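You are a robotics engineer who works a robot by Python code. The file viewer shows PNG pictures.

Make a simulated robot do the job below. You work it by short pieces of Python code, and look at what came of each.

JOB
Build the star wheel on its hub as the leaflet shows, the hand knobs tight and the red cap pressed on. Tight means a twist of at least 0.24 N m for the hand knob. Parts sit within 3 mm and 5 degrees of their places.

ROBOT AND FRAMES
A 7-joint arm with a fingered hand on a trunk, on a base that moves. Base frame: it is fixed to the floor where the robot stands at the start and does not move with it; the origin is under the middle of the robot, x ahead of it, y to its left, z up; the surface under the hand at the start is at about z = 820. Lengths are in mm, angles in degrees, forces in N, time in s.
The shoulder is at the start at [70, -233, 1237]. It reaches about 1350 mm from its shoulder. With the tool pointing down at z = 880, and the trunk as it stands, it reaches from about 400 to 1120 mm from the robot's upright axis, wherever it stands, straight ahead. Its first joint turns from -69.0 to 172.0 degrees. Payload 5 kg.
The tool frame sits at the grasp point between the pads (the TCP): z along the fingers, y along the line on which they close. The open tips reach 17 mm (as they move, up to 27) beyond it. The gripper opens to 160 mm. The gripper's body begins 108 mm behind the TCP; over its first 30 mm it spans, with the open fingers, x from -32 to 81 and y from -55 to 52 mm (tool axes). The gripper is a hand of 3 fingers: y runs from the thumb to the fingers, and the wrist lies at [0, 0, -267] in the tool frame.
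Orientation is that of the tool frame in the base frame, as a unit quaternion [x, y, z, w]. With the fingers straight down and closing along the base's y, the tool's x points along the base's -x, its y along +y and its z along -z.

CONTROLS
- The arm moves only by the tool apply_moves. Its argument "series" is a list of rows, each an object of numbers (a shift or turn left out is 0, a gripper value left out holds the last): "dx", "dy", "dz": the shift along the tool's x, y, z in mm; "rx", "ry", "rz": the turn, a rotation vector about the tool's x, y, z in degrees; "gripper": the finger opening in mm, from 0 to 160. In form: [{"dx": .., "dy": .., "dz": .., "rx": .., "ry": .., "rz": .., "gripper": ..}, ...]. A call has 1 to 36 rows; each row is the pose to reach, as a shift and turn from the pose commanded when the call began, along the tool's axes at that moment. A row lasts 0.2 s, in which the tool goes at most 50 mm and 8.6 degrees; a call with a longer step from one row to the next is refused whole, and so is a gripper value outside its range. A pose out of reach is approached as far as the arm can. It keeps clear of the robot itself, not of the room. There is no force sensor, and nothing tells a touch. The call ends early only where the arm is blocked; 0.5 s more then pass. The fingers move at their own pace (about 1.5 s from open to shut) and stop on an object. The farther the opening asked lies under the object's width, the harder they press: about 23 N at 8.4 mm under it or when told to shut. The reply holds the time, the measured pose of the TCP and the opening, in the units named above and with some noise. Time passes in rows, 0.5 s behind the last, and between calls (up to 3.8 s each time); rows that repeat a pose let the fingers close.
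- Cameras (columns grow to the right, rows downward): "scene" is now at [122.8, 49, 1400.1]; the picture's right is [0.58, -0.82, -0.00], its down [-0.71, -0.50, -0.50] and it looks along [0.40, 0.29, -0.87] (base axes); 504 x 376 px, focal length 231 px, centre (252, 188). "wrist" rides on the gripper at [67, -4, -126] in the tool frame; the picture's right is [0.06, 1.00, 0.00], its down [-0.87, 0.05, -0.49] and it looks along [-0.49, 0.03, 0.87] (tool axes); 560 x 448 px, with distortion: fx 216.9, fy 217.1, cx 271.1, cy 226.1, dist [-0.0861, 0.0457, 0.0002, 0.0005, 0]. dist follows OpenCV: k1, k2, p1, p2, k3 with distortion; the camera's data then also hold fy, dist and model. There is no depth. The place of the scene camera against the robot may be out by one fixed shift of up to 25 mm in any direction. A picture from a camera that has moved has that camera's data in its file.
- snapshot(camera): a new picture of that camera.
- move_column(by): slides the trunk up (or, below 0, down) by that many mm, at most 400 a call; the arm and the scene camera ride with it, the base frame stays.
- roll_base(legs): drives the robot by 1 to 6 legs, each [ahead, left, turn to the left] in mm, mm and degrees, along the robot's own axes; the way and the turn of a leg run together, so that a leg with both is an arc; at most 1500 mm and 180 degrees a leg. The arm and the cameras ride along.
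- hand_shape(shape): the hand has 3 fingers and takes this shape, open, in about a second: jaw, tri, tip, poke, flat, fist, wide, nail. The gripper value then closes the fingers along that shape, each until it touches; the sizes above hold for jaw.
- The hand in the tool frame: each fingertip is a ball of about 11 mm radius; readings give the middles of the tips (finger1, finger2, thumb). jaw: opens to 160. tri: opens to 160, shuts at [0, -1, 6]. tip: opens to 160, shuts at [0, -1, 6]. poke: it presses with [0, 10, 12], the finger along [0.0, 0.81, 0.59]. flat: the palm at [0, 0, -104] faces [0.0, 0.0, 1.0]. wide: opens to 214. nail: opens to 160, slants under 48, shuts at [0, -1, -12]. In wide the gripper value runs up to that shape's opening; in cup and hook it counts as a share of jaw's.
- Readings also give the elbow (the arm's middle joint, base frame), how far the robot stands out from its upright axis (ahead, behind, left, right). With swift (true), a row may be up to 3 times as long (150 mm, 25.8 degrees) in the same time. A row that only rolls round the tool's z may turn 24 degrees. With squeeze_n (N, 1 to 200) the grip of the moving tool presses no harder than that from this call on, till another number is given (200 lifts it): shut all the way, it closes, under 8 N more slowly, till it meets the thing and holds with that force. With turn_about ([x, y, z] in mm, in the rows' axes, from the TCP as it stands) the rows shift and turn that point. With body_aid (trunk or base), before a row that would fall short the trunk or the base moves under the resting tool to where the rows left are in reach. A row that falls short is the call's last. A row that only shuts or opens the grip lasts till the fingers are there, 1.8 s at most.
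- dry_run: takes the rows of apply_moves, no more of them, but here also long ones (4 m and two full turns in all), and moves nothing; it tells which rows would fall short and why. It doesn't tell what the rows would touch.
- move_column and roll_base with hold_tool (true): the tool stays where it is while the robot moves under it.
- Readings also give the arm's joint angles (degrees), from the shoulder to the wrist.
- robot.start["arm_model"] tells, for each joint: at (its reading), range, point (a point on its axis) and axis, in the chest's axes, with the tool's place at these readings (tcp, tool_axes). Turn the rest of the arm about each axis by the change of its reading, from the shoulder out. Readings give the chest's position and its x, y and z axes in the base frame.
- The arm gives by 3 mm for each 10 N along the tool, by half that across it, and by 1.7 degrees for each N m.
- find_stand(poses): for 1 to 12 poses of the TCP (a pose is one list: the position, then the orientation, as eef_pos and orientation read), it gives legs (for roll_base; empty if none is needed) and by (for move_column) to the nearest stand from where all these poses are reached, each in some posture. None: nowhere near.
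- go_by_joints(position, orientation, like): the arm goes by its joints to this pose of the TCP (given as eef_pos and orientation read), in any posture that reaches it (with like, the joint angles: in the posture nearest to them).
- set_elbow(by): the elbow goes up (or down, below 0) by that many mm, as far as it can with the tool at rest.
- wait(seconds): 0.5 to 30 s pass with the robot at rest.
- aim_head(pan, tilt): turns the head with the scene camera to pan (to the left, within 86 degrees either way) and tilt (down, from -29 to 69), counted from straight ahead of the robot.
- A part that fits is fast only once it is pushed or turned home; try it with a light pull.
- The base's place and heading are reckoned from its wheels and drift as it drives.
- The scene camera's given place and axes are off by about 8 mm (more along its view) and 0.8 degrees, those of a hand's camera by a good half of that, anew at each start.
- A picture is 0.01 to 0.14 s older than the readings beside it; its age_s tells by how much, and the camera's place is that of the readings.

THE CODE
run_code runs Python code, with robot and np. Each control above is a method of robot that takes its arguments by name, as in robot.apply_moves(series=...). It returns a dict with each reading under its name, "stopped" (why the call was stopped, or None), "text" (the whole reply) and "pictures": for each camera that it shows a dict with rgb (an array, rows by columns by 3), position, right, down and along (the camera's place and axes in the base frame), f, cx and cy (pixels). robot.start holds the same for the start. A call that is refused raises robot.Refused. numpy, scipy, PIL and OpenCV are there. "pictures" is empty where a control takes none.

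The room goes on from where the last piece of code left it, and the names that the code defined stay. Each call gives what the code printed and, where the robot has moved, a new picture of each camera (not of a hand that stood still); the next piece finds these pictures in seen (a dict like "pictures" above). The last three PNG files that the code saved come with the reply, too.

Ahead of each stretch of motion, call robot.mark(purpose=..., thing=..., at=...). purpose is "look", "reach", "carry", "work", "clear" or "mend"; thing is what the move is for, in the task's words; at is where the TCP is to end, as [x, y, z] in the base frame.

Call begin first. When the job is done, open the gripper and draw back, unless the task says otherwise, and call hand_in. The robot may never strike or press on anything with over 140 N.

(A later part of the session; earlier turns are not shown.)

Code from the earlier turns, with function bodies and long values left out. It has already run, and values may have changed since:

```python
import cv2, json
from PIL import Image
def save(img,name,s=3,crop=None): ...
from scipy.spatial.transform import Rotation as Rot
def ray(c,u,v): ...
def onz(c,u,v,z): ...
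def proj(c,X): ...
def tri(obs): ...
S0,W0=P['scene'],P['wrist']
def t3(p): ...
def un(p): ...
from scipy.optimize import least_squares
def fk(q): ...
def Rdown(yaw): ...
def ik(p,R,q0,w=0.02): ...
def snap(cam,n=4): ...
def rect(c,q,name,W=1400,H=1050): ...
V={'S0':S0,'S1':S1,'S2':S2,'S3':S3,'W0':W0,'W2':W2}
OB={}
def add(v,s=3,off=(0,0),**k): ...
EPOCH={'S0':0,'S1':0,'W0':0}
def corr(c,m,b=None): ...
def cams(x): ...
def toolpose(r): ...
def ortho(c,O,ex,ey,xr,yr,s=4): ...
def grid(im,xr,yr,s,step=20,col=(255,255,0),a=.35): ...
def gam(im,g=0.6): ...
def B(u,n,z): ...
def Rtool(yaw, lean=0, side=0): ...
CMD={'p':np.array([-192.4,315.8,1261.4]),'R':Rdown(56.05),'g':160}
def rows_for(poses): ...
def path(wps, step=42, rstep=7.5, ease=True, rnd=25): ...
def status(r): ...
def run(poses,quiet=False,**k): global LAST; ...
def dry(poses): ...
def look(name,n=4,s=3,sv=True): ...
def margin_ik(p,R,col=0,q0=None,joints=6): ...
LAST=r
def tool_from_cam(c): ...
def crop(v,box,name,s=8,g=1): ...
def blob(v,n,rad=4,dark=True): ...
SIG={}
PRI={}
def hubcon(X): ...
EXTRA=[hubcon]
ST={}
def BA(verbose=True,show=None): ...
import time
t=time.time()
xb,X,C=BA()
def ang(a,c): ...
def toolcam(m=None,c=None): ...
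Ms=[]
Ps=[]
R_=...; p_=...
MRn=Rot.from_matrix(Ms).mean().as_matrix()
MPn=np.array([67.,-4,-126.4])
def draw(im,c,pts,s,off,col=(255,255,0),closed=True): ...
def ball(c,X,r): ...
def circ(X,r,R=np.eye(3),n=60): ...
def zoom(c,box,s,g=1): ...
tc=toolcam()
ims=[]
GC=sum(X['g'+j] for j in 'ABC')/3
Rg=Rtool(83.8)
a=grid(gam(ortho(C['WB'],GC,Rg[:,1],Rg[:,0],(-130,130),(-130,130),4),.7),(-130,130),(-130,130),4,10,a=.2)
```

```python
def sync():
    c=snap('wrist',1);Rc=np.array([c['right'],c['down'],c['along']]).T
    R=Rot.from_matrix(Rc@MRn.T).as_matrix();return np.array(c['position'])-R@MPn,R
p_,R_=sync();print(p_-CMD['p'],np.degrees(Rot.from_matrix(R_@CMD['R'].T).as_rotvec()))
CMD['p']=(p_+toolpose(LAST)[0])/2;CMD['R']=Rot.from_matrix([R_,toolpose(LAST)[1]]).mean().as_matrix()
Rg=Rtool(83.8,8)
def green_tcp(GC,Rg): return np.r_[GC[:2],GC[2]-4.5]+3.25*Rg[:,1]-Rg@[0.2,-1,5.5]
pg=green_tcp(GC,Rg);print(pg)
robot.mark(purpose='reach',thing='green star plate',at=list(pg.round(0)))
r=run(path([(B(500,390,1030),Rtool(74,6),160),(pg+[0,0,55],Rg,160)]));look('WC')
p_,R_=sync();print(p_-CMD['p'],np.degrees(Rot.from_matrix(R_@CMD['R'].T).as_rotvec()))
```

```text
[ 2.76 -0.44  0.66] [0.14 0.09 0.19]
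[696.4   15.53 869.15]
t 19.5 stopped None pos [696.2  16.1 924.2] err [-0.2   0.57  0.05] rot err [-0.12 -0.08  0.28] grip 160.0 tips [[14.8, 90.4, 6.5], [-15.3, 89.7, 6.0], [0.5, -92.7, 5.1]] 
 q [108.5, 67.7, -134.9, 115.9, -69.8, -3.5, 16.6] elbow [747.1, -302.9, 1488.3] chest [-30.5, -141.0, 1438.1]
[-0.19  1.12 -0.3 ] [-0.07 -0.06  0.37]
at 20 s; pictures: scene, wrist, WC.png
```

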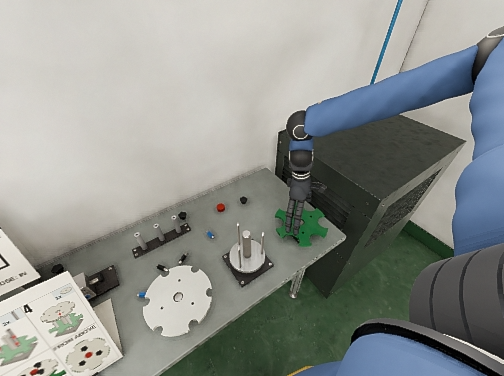

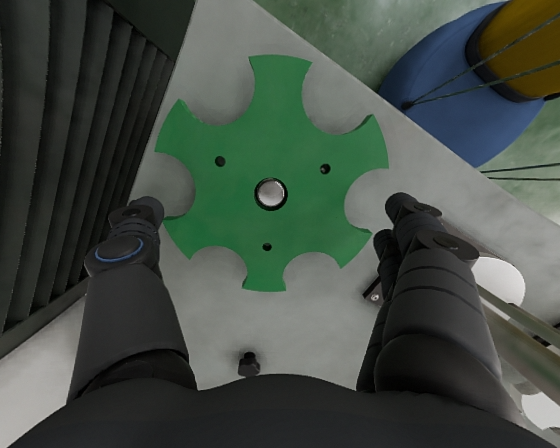

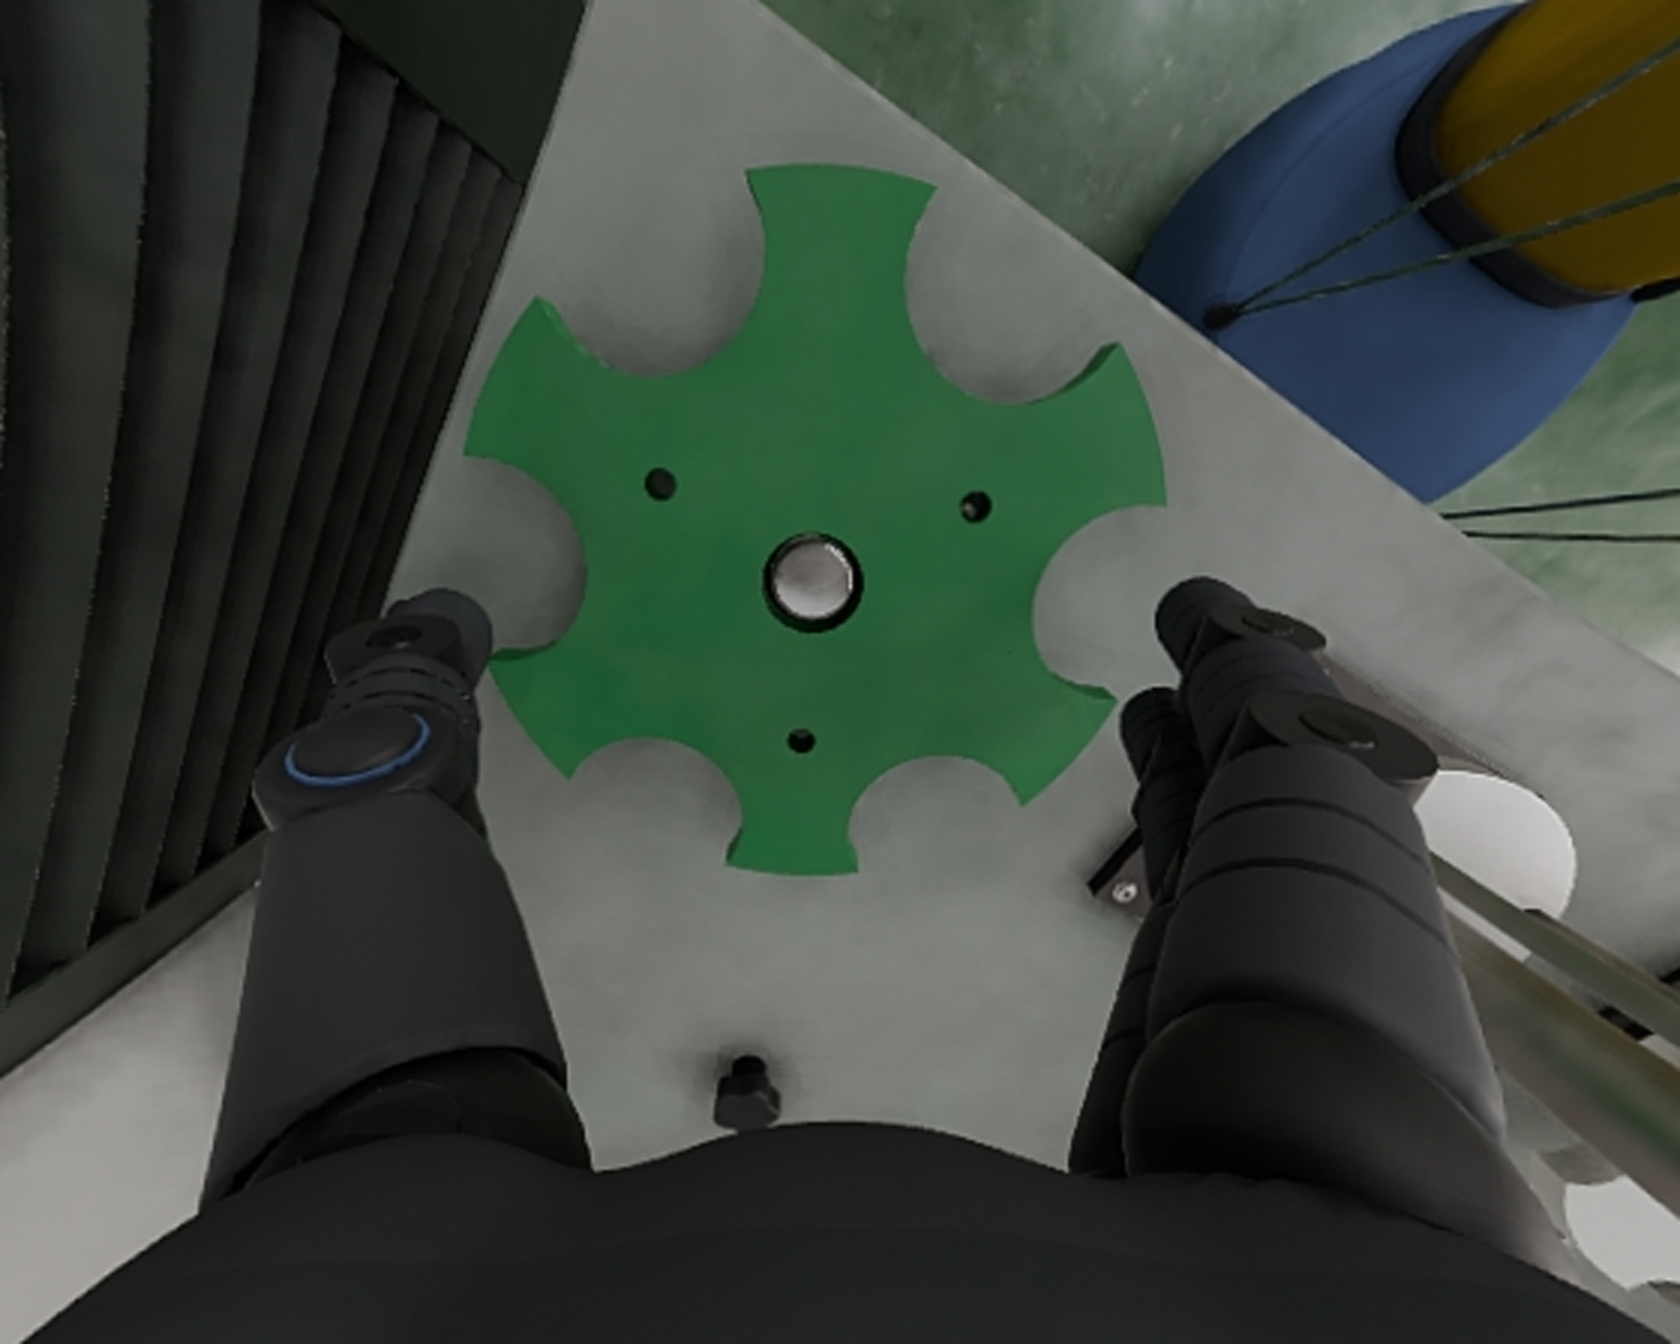

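```python
add('WC',gA=(801,741),gB=(660,484),gC=(976,507),gc=(813,582),bs4=(1125,891),k1=(746,1109))
def edges(c,P,Nn,sign,w=3.0,chan=None,im=None):
    # P: 3D pts, Nn: 3D normals; returns image edge pts (subpixel), strength
    uv=proj(c,P);n=proj(c,P+0.3*Nn)-uv
    tg=proj(c,P+0.3*np.cross(Nn,edges.axis))-uv;tg/=np.linalg.norm(tg,axis=1)[:,None]
    n2=np.c_[tg[:,1],-tg[:,0]];n2*=np.sign((n2*n).sum(1))[:,None];n=n2
    if im is None: im=c['rgb'].astype(np.float32)@np.float32([.3,.5,.2] if chan is None else chan)
    s=np.arange(-w-1,w+1.01,.125);G=(uv[:,None,:]+s[None,:,None]*n[:,None,:]).astype(np.float32)
    pr=cv2.remap(im,G[...,0],G[...,1],cv2.INTER_CUBIC)
    from scipy.ndimage import gaussian_filter1d
    g=gaussian_filter1d(pr,4,axis=1,order=1,mode='nearest')*8
    g=g*sign if sign else np.abs(g)
    g[:,:8]=-1e9;g[:,-8:]=-1e9
    k=g.argmax(1);i=np.arange(len(k));kk=np.clip(k,9,len(s)-10)
    a,b,d=g[i,kk-1],g[i,kk],g[i,kk+1];o=np.clip(.5*(a-d)/np.minimum(a-2*b+d,-1e-6),-1,1)
    return uv+(s[kk]+o*.125)[:,None]*n,n,g[i,k]*((k>8)&(k<len(s)-9))
edges.axis=np.array([0,0,1.])
def fitcirc(c,X0,r,sign,w=2.5,R=np.eye(3),fixr=False,chan=None,mask=None,thr=.3):
    X0=np.array(X0,float);t=np.linspace(0,2*np.pi,48,endpoint=False)[:,None];Nn=np.cos(t)*R[:,0]+np.sin(t)*R[:,1];edges.axis=R[:,2]
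    if mask is not None: Nn=Nn[mask(Nn)]
    for it in range(3):
        e,n,g=edges(c,X0+r*Nn,Nn,sign,w if it==0 else min(w,1.5),chan);ok=g>thr*np.percentile(g,75)
        def f(x): return np.r_[((proj(c,X0+x[0]*R[:,0]+x[1]*R[:,1]+(r+x[2])*Nn)-e)*n).sum(1)[ok],x[2]*(100 if fixr else 0)]
        s=least_squares(f,np.zeros(3),loss='soft_l1',f_scale=.2);X0=X0+s.x[0]*R[:,0]+s.x[1]*R[:,1];r+=s.x[2]
    return X0,r,np.sqrt(np.mean(s.fun**2)),proj(c,X0)[0]
xb,X,C=BA(verbose=False)
for v in('WA','WB','WC','W0'):
    for n in('wA','wB','wC','gA','gB','gC','gc','wc'):
        if (v,n) in OB:
            X0=onz(C[v],*OB[(v,n)],X[n[0]+'A'][2]);Xc,rr,e,uv=fitcirc(C[v],X0,15 if n[1]=='c' else 4.5,1,2,chan=[0,1,0])
            print(v,n,round(rr,2),round(e,2),uv-OB[(v,n)])
            if e<.35: OB[(v,n)]=tuple(uv);SIG[(v,n)]=.25
xb,X,C=BA(show=['gA','gB','gC','gc','sh','rA','fA','k1'])
GC=sum(X['g'+j] for j in 'ABC')/3;print(GC,[round(ang(X['g'+j],GC),1) for j in 'ABC'])
```

```text
WA wA 4.28 0.08 [0.02 0.05]
WA wB 4.21 0.09 [ 0.08 -0.08]
WA wC 4.17 0.11 [-0.07  0.02]
WA gA 4.41 0.11 [0.06 0.07]
WA wc 15.12 0.1 [0.14 0.56]
WB wA 4.14 0.07 [-0.    0.03]
WB wB 4.21 0.06 [ 0.02 -0.02]
WB wC 4.23 0.11 [-0.05  0.07]
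WB gA 4.45 0.08 [0.05 0.1 ]
WB gB 4.36 0.07 [0.03 0.06]
WB gC 4.42 0.27 [0.16 0.06]
WB gc 15.19 0.5 [-0.05  0.62]
WB wc 15.1 0.28 [-0.05  0.66]
WC gA 4.49 0.1 [-0.07 -0.18]
WC gB 4.54 0.08 [0.   0.04]
WC gC 4.51 0.12 [-0.29 -0.12]
WC gc 15.34 0.23 [-0.27  0.57]
W0 wA 3.44 0.15 [ 0.04 -0.03]
W0 wB 3.83 0.15 [ 0.01 -0.01]
W0 wC 3.98 0.11 [-0.02 -0.04]
W0 wc 15.32 0.11 [-0.11  0.31]
cost 73.98330622786835 scene [-9.05  9.7   9.33 -0.56 -0.45 -0.24] [ 4.57  4.35 -0.96] wrist [-3.88 -2.04 -4.38 -0.44 -0.07 -0.18] +- [2.02 2.17 3.35 0.09 0.08 0.11] base [-2.75  5.22  0.54]
W0 [ 0.09  0.47 -0.01 -0.1   0.04 -0.01]
W2 [-0.04  0.15 -0.31 -0.04 -0.07  0.04]
WA [-0.38 -0.74 -0.56  0.08  0.03  0.01]
WB [ 0.48 -0.22  0.75  0.03  0.03 -0.08]
WC [-0.31  0.26  0.03 -0.   -0.03  0.02]
fA [509.59 193.58 871.03] [337.02 428.34 871.03] sd [2.  1.9 3.6] {'WA': 0.2, 'WB': 0.5}
gA [706.72  63.34 869.12] [573.04 418.25 869.12] sd [2.  1.9 3.5] {'WA': 0.1, 'WB': 0.1, 'WC': 0.0}
gB [743.44 -20.53 868.99] [647.7  365.27 868.99] sd [2.  2.  3.5] {'WB': 0.1, 'WC': 0.1}
gC [652.4  -10.44 869.08] [564.49 327.04 869.08] sd [2.  2.  3.5] {'WB': 0.0, 'WC': 0.0}
gc [700.78  10.6  869.21] [595.11 369.98 869.21] sd [2.  2.  3.7] {'WB': 0.4, 'WC': 0.0}
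k1 [746.21 288.01 841.98] [491.17 631.13 841.98] sd [2.1 2.1 3.7] {'W0': 0.4, 'W2': 0.6, 'WB': 0.2, 'WC': 0.6}
rA [509.48 193.77 993.74] [336.83 428.45 993.74] sd [2.  1.9 3.5] {'W0': 0.4, 'WA': 0.1, 'WB': 0.4}
sh [481.23 148.79 998.9 ] [335.79 375.35 998.9 ] sd [2.  1.9 3.5] {'WA': 0.2, 'WB': 0.2}
[700.85  10.79 869.07] [np.float64(83.6), np.float64(-36.3), np.float64(-156.3)]
at 20 s; pictures: none, as the robot has not moved
```

```python
tc=toolcam();ims=[]
for box in[(90,180,190,280),(360,180,460,280)]:
    im=zoom(V['WC'],box,8,.55)
    for tp in LAST['fingertips']: draw(im,tc,ball(tc,np.array(tp),11),8,box[:2])
    ims.append(im)
Image.fromarray(np.hstack(ims)).save('a.png')
V['SC']=snap('scene',6)
def scam(c,x=None):
    x=xb if x is None else x
    cc=dict(c);cc['position']=np.array(c['position'])+Rot.from_euler('z',56,degrees=True).apply(x[15:18]);return corr(cc,x[:6])
sc=scam(V['SC']);box=(215,165,345,290);im=zoom(sc,box,10,.7)
p_,R_=sync()
for tp in LAST['fingertips']: draw(im,sc,ball(sc,p_+R_@np.array(tp),11),10,box[:2])
for n in('gA','gB','gC','rA','rB','rC','bs1','bs2','bs3'): draw(im,sc,circ(X[n],4),10,box[:2],(255,0,0))
Image.fromarray(im).save('b.png')
```

```text
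at 20 s; pictures: a.png, b.png
```

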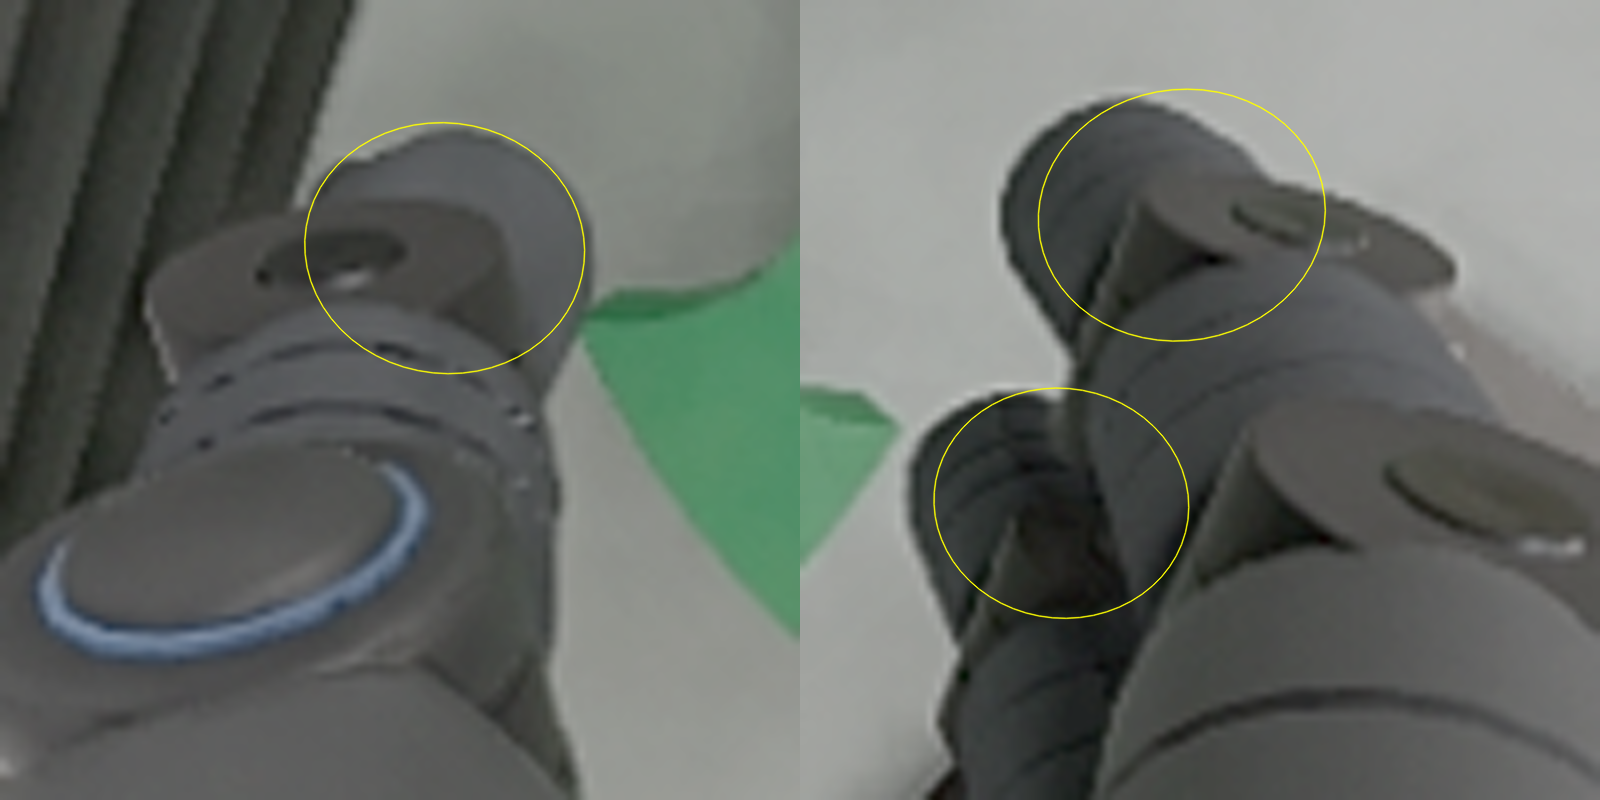

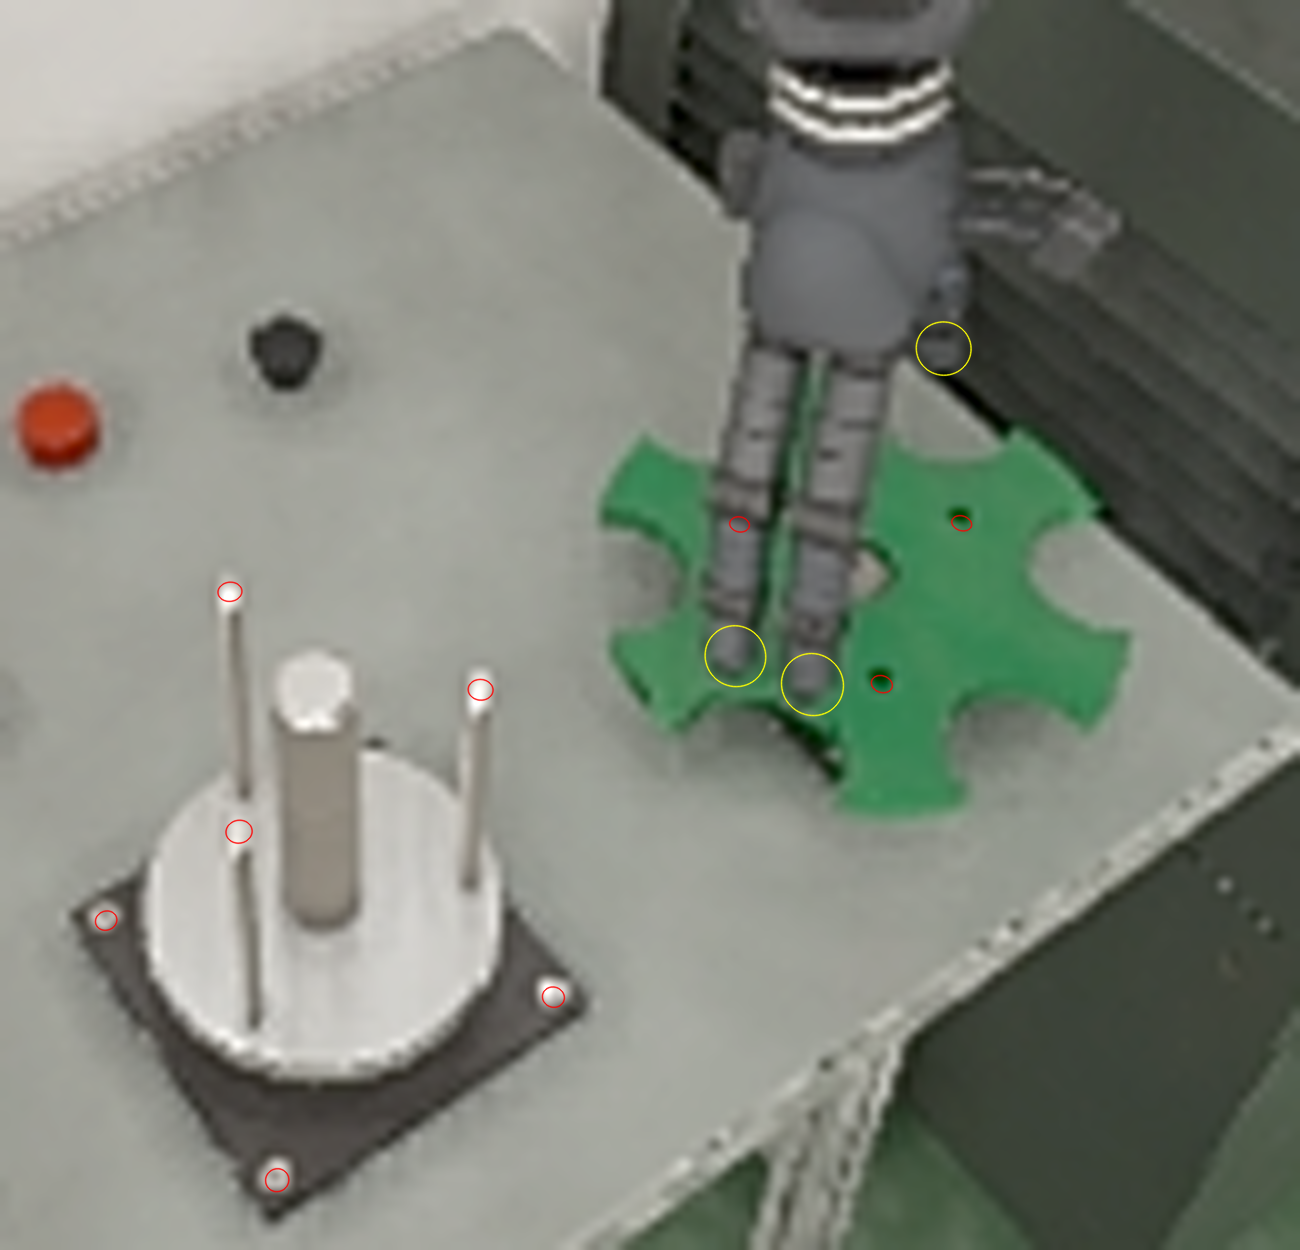

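```python
GPRI=[lambda x:[(x[6]+2.7)/.8]]
import inspect
_hub=hubcon
# add priors on global parameters
src_patch=True
def BA(verbose=True,show=None):
    views=[v for v in V if any(a==v for a,b in OB)]
    names=sorted({n for v,n in OB if sum(1 for (a,b) in OB if b==n)>=2})
    idx={n:i for i,n in enumerate(names)};nv=len(views)
    X0=np.array([ST[n] if n in ST else tri([(V[v],*OB[(v,m)]) for v,m in OB if m==n])[0] for n in names])
    byv={v:[(idx[n],OB[(vv,n)],SIG.get((v,n),(0.3 if v[0]=='W' else 0.5)*(2.5 if n in('cap','k1','k2','k3','wc','gc','lc','lb','lf','lcL') else 1))) for vv,n in OB if vv==v and n in idx] for v in views}
    byv={v:(np.array([i for i,_,_ in l]),np.array([p for _,p,_ in l]),np.array([s for _,_,s in l])[:,None]) for v,l in byv.items() if l}
    sig=np.r_[6,6,8,.6,.6,.6,3,3,4,.35,.35,.35,6,6,.6,10,10,10]
    sv=np.array([PRI.get(v,[.6,.6,.6,.1,.1,.1] if v[0]=='W' else [1.5,1.5,1.5,.2,.2,.2]) for v in views]).ravel()
    def getC(x):
        out={}
        for j,v in enumerate(views):
            c=V[v];b=x[12:15] if EPOCH.get(v,1)==0 else None;dv=x[18+6*j:24+6*j]
            if v[0]=='S':
                cc=dict(c);cc['position']=np.array(c['position'])+Rot.from_euler('z',0 if b is not None else 56,degrees=True).apply(x[15:18]);out[v]=corr(cc,x[:6]+dv,b)
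            else: out[v]=corr(c,x[6:12]+dv,b)
        return out
    def f(x):
        C=getC(x);Xa=x[18+6*nv:].reshape(-1,3);r=[x[:18]/sig,x[18:18+6*nv]/sv]
        for v,(i,p,s) in byv.items():
            e=((proj(C[v],Xa[i])-p)/s).ravel();r.append(e*np.sqrt(2/(np.sqrt(1+e*e/4)+1)))
        Xd={n:Xa[i] for n,i in idx.items()}
        for g in EXTRA: r.append(g(Xd))
        for g in GPRI: r.append(np.array(g(x)))
        return np.concatenate(r)
    x0=np.r_[ST.get('_g',np.zeros(18)),np.concatenate([ST.get('_'+v,np.zeros(6)) for v in views]),X0.ravel()]
    s=least_squares(f,x0,method='trf',x_scale='jac',max_nfev=12,ftol=1e-5)
    x=s.x;X={n:x[18+6*nv:].reshape(-1,3)[i] for n,i in idx.items()};C=getC(x)
    ST.update(X);ST['_g']=x[:18]
    for j,v in enumerate(views): ST['_'+v]=x[18+6*j:24+6*j]
    cov=np.linalg.inv(s.jac.T@s.jac);sd=np.sqrt(np.diag(cov))
    if verbose:
        print('cost',s.cost,'scene',x[:6],x[15:18],'wrist',x[6:12],'+-',sd[6:12],'base',x[12:15])
        for j,v in enumerate(views):
            if v[0]=='W': print(v,x[18+6*j:24+6*j])
        for n in names:
            if show is None or n in show: print(n,X[n],un(X[n]),'sd',sd[18+6*nv+3*idx[n]:][:3].round(1),{v:float(np.abs(proj(C[v],X[n])[0]-OB[(v,m)]).max().round(1)) for v,m in OB if m==n and v[0]=='W'})
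    return x,X,C
xb,X,C=BA(show=['gc','sh'])
GC=sum(X['g'+j] for j in 'ABC')/3
def resync(w=1.0):
    p1,R1=sync();p2,R2=toolpose(LAST);p=(p1+p2)/2;R=Rot.from_matrix([R1,R2]).mean().as_matrix()
    e=p-CMD['p'];er=Rot.from_matrix(R@CMD['R'].T).as_rotvec();print('resync',e,np.degrees(er))
    CMD['p']=CMD['p']+w*e;CMD['R']=Rot.from_rotvec(w*er).as_matrix()@CMD['R']
resync(.8)
Rg=Rtool(83.65,8);pg=green_tcp(GC,Rg)+[0,0,-0.7];print(pg)
r=run([(pg+[0,0,38],Rg,160),(pg+[0,0,20],Rg,160),(pg+[0,0,7],Rg,160),(pg,Rg,160)]);look('WD')
```

```text
cost 74.1314109636531 scene [-9.12  9.75  9.35 -0.56 -0.44 -0.22] [ 4.41  5.41 -0.56] wrist [-2.86 -1.93 -4.7  -0.45 -0.08 -0.16] +- [0.74 2.16 3.29 0.09 0.08 0.1 ] base [-3.48  4.68  0.54]
W0 [ 0.09  0.47 -0.01 -0.1   0.04 -0.01]
W2 [-0.02  0.16 -0.3  -0.04 -0.07  0.04]
WA [-0.4  -0.77 -0.58  0.08  0.03  0.01]
WB [ 0.45 -0.27  0.71  0.03  0.03 -0.07]
WC [-0.32  0.34  0.08 -0.01 -0.03  0.02]
gc [699.82  10.76 869.5 ] [594.2  369.63 869.5 ] sd [1.  2.  3.7] {'WB': 0.4, 'WC': 0.0}
sh [480.3  149.11 999.21] [334.83 375.14 999.21] sd [1.1 1.8 3.5] {'WA': 0.2, 'WB': 0.2}
resync [-0.2   0.84 -0.13] [-0.1  -0.07  0.32]
[695.78  12.38 869.58]
t 21.4 stopped None pos [695.3  11.7 871.4] err [-0.48 -0.68  1.82] rot err [-0.04 -0.04 -0.07] grip 160.0 tips [[14.8, 90.4, 6.5], [-15.3, 89.7, 6.0], [0.5, -92.7, 5.1]] 
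 q [96.3, 68.2, -126.7, 112.6, -68.3, -7.6, 14.8] elbow [748.1, -299.6, 1446.8] chest [-30.8, -141.2, 1441.8]
at 21 s; pictures: scene, wrist, WD.png
```

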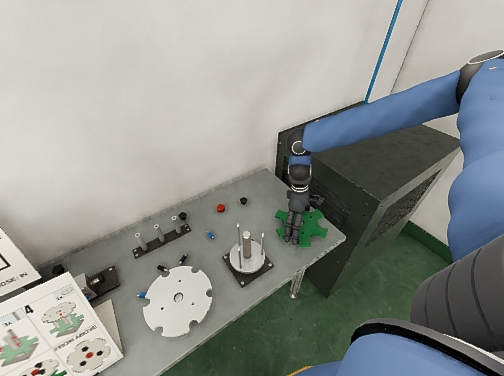

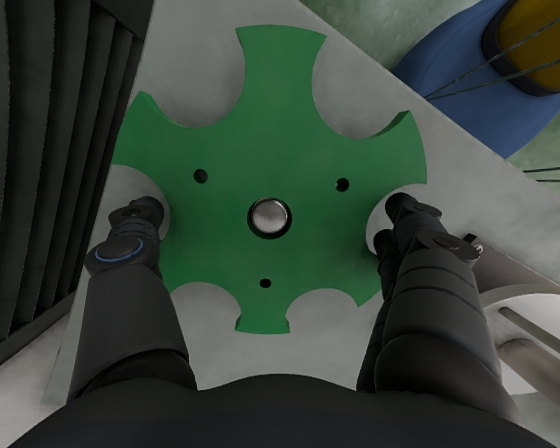

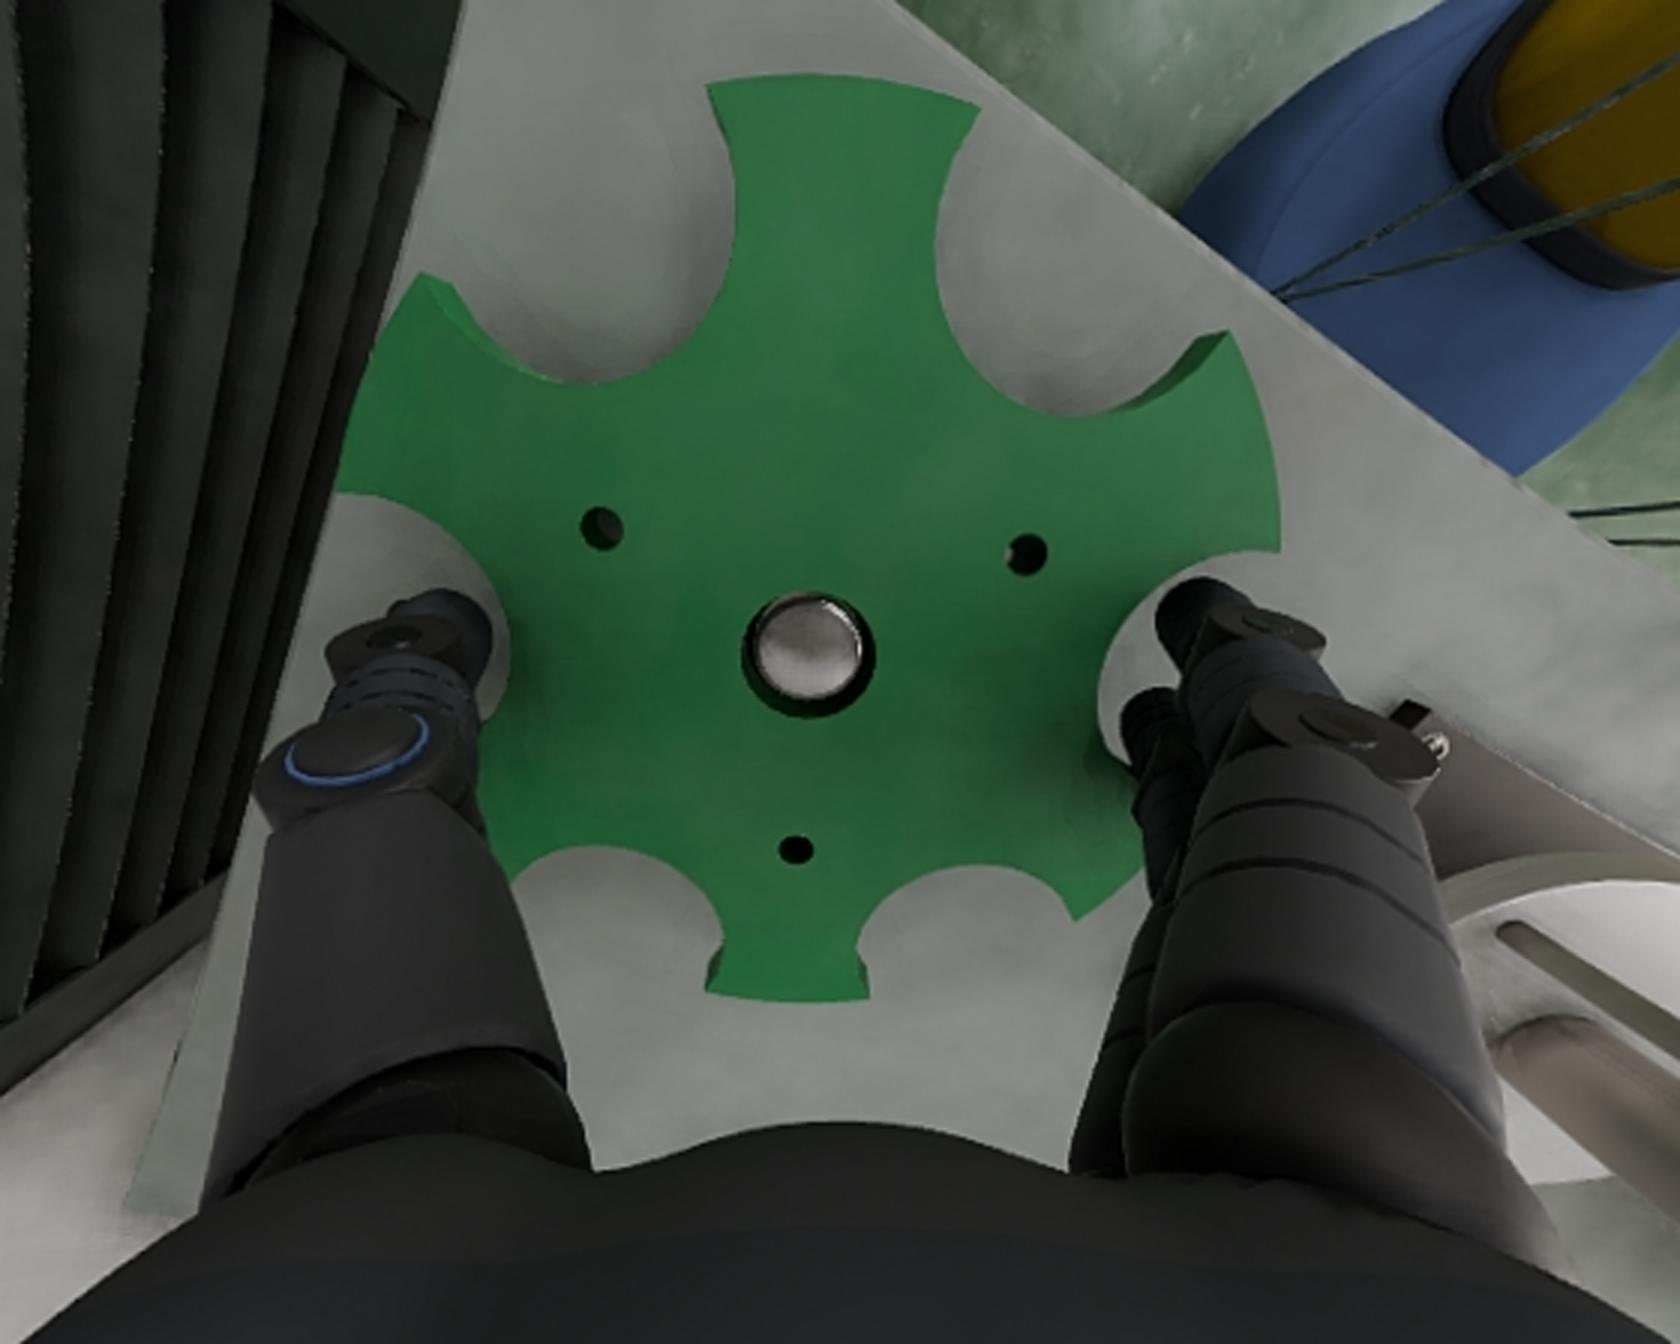

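```python
def plate_model(par):
    # plate frame: z up, hole A on +x ; pockets at 30+60k
    Ro,Rp,rp,rh,rc=par;P=[];Nn=[];K=[]
    for k in range(6):
        a=np.radians(30+60*k);c=Rp*np.array([np.cos(a),np.sin(a),0])
        for t in np.radians(np.arange(-84,85,8)):
            n=np.array([np.cos(a+t),np.sin(a+t),0]);P.append(c-rp*n);Nn.append(n);K.append(0)
        half=30-np.degrees(rp/Ro)-2.5
        for t in np.radians(np.linspace(-half,half,12)+60*k):
            n=np.array([np.cos(t),np.sin(t),0]);P.append(Ro*n);Nn.append(n);K.append(0)
    for c,r_,m in [(53*np.array([np.cos(a),np.sin(a),0]),rh,20) for a in np.radians([0,120,240])]+[(np.zeros(3),rc,40)]:
        for t in np.linspace(0,2*np.pi,m,endpoint=False):
            n=np.array([np.cos(t),np.sin(t),0]);P.append(c+r_*n);Nn.append(-n);K.append(1)
    return np.array(P),np.array(Nn),np.array(K)
GP=np.array([107,99.5,31.5,4.5,15.2])
def greenness(c):
    a=c['rgb'].astype(np.float32);return a[...,1]-(a[...,0]+a[...,2])/2
def fit_plate(c,p,R,par,kind='g',free=False,ws=(6,3,2,1.5),name=None,occ=None,use_holes=True,box=None):
    par=np.array(par,float);lum=c['rgb'].astype(np.float32)@np.float32([.2,.6,.2])
    for w in ws:
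        P,Nn,K=plate_model(par);Pw=p+P@R.T;Nw=Nn@R.T;edges.axis=R[:,2]
        vis=((K==0)&(((c['position']-Pw)*Nw).sum(1)<-3))|((K==1)&use_holes)
        uv=proj(c,Pw);vis&=(uv[:,0]>6)&(uv[:,0]<c['rgb'].shape[1]-6)&(uv[:,1]>6)&(uv[:,1]<c['rgb'].shape[0]-6)
        if occ is not None: vis&=~occ(uv)
        e,n,g=edges(c,Pw,Nw,-1,w,im=lum)
        if kind=='g':
            e2,n2,g2=edges(c,Pw,Nw,-1,w,im=greenness(c));e3,n3,g3=edges(c,Pw,Nw,0,1.0,im=lum)
            o=K==0;e[o]=e2[o];g[o]=g2[o]*1.5
        ok=vis&(g>4)
        def f(x):
            P2=plate_model(par+x[6:11])[0] if free else P
            Q=p+x[:3]+P2@(Rot.from_rotvec(np.radians(x[3:6])).as_matrix()@R).T
            return np.r_[((proj(c,Q)-e)*n).sum(1)[ok],x[6:11]*(0.01 if free else 10)]
        s=least_squares(f,np.zeros(11),loss='cauchy',f_scale=.3*w/1.5)
        p=p+s.x[:3];R=Rot.from_rotvec(np.radians(s.x[3:6])).as_matrix()@R
        if free: par=par+s.x[6:11]
    res=s.fun[:ok.sum()];print('fit n',ok.sum(),'med',np.median(np.abs(res)).round(3),'par',par)
    if name:
        box=box or (80,0,480,380);im=zoom(c,box,4,.8);P,_,_=plate_model(par)
        for q,o in zip((proj(c,p+P@R.T)-box[:2]+.5)*4-.5,ok): cv2.circle(im,tuple(np.round(q*16).astype(int)),20,(255,255,0) if o else (255,0,0),-1,cv2.LINE_AA,4)
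        Image.fromarray(im).save(name)
    return p,R,par
def occ_f(uv): return ((uv[:,0]<185)&(uv[:,1]>190))|((uv[:,0]>355)&(uv[:,1]>185))|(uv[:,1]>365)
def Rz(a): return Rot.from_euler('z',a,degrees=True).as_matrix()
pp,RR,GP=fit_plate(C['WC'],GC,Rz(83.65),GP,free=True,occ=occ_f);print(pp,Rot.from_matrix(RR).as_euler('zyx',degrees=True))
pt,Rt=sync();tc=toolcam(c=V['WD'])
ph,Rh,_=fit_plate(tc,Rt.T@(GC-pt),Rt.T@Rz(83.65),GP,occ=occ_f,name='a.png')
print('in tool',ph,'world',pt+Rt@ph,Rot.from_matrix(Rt@Rh).as_euler('zyx',degrees=True),pt)
for tp in LAST['fingertips']: print(Rh.T@(np.array(tp)-ph))
```

```text
fit n 254 med 0.084 par [107.99  99.93  31.34   4.56  15.43]
[699.88  11.03 868.8 ] [83.65 -0.02  0.25]
fit n 212 med 0.091 par [107.99  99.93  31.34   4.56  15.43]
in tool [ 1.23 -4.57  1.72] world [699.3    8.9  867.82] [83.62  0.07  0.21] [694.92  10.85 869.35]
[-14.23  94.95  -2.84]
[15.63 94.28 -6.67]
[  0.35 -88.13  -3.4 ]
at 21 s; pictures: a.png
```

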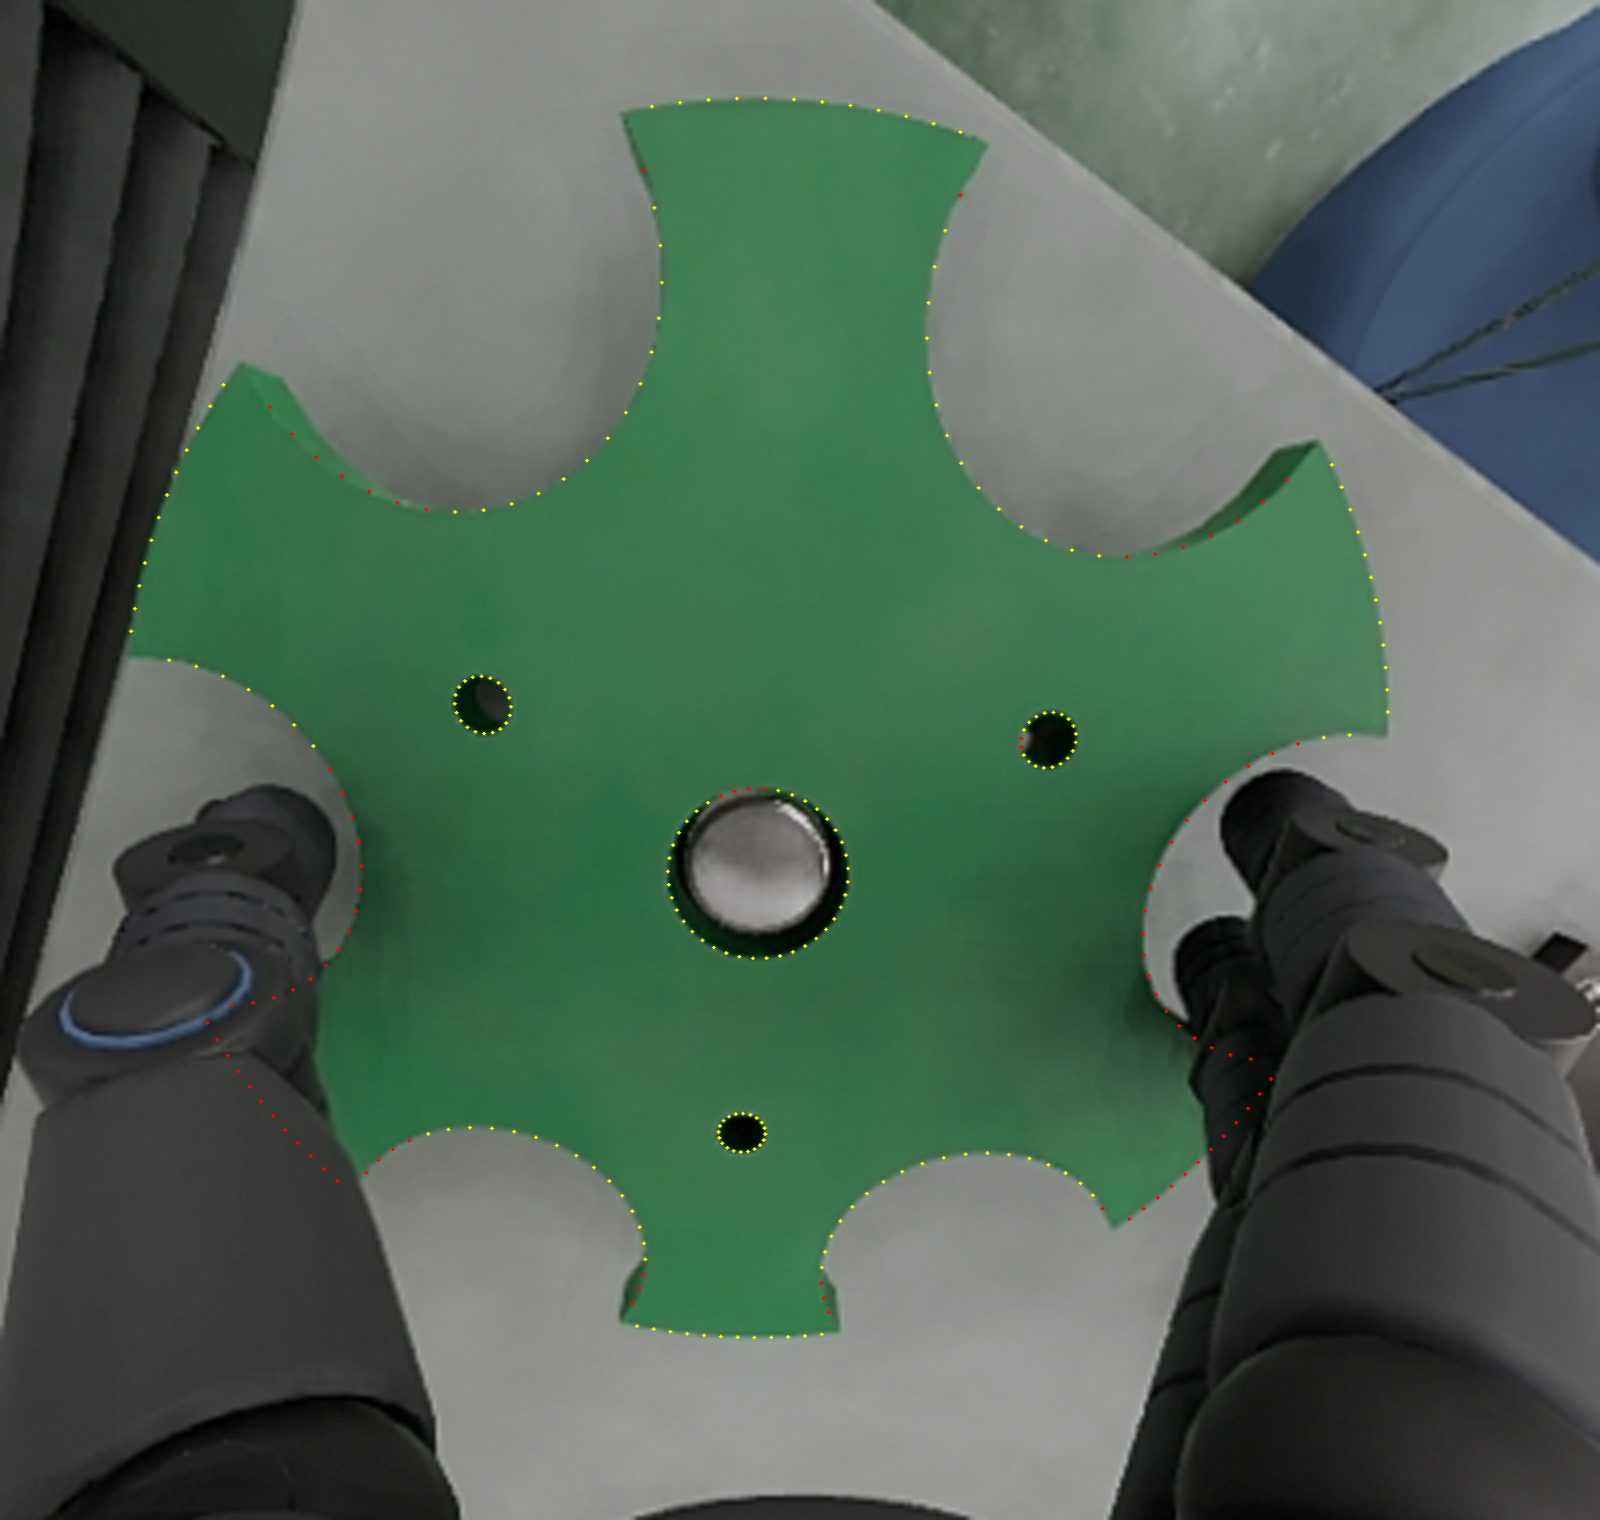

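```python
pg2=pg+[0,0,-1.2]
r=run([(pg2,Rg,150),(pg2,Rg,125)]+[(pg2,Rg,125)]*2);look('WE',sv=False)
ph,Rh,_=fit_plate(toolcam(c=V['WE']),ph,Rh,GP,occ=occ_f,name='a.png')
pt,Rt=sync()
print('in tool',ph,'world',pt+Rt@ph,Rot.from_matrix(Rt@Rh).as_euler('zyx',degrees=True),pt)
for tp in LAST['fingertips']: print(Rh.T@(np.array(tp)-ph))
```

```text
t 22.6 stopped None pos [696.2  11.5 869.1] err [ 0.42 -0.88  0.72] rot err [-0.22 -0.19  0.02] grip 155.4 tips [[14.7, 82.0, 9.5], [-15.0, 82.0, 9.1], [0.4, -82.5, 7.8]] 
 q [96.2, 68.2, -126.7, 112.6, -68.2, -7.8, 14.9] elbow [748.1, -299.6, 1446.8] chest [-30.7, -141.1, 1441.8]
fit n 217 med 0.103 par [107.99  99.93  31.34   4.56  15.43]
in tool [ 0.8  -3.42  0.81] world [698.82  10.76 867.82] [82.38  0.13  0.11] [695.51  12.04 868.51]
[-16.95  85.03  -6.99]
[ 12.5   85.69 -10.83]
[  1.2  -79.1   -6.62]
at 23 s; pictures: scene, wrist, a.png
```

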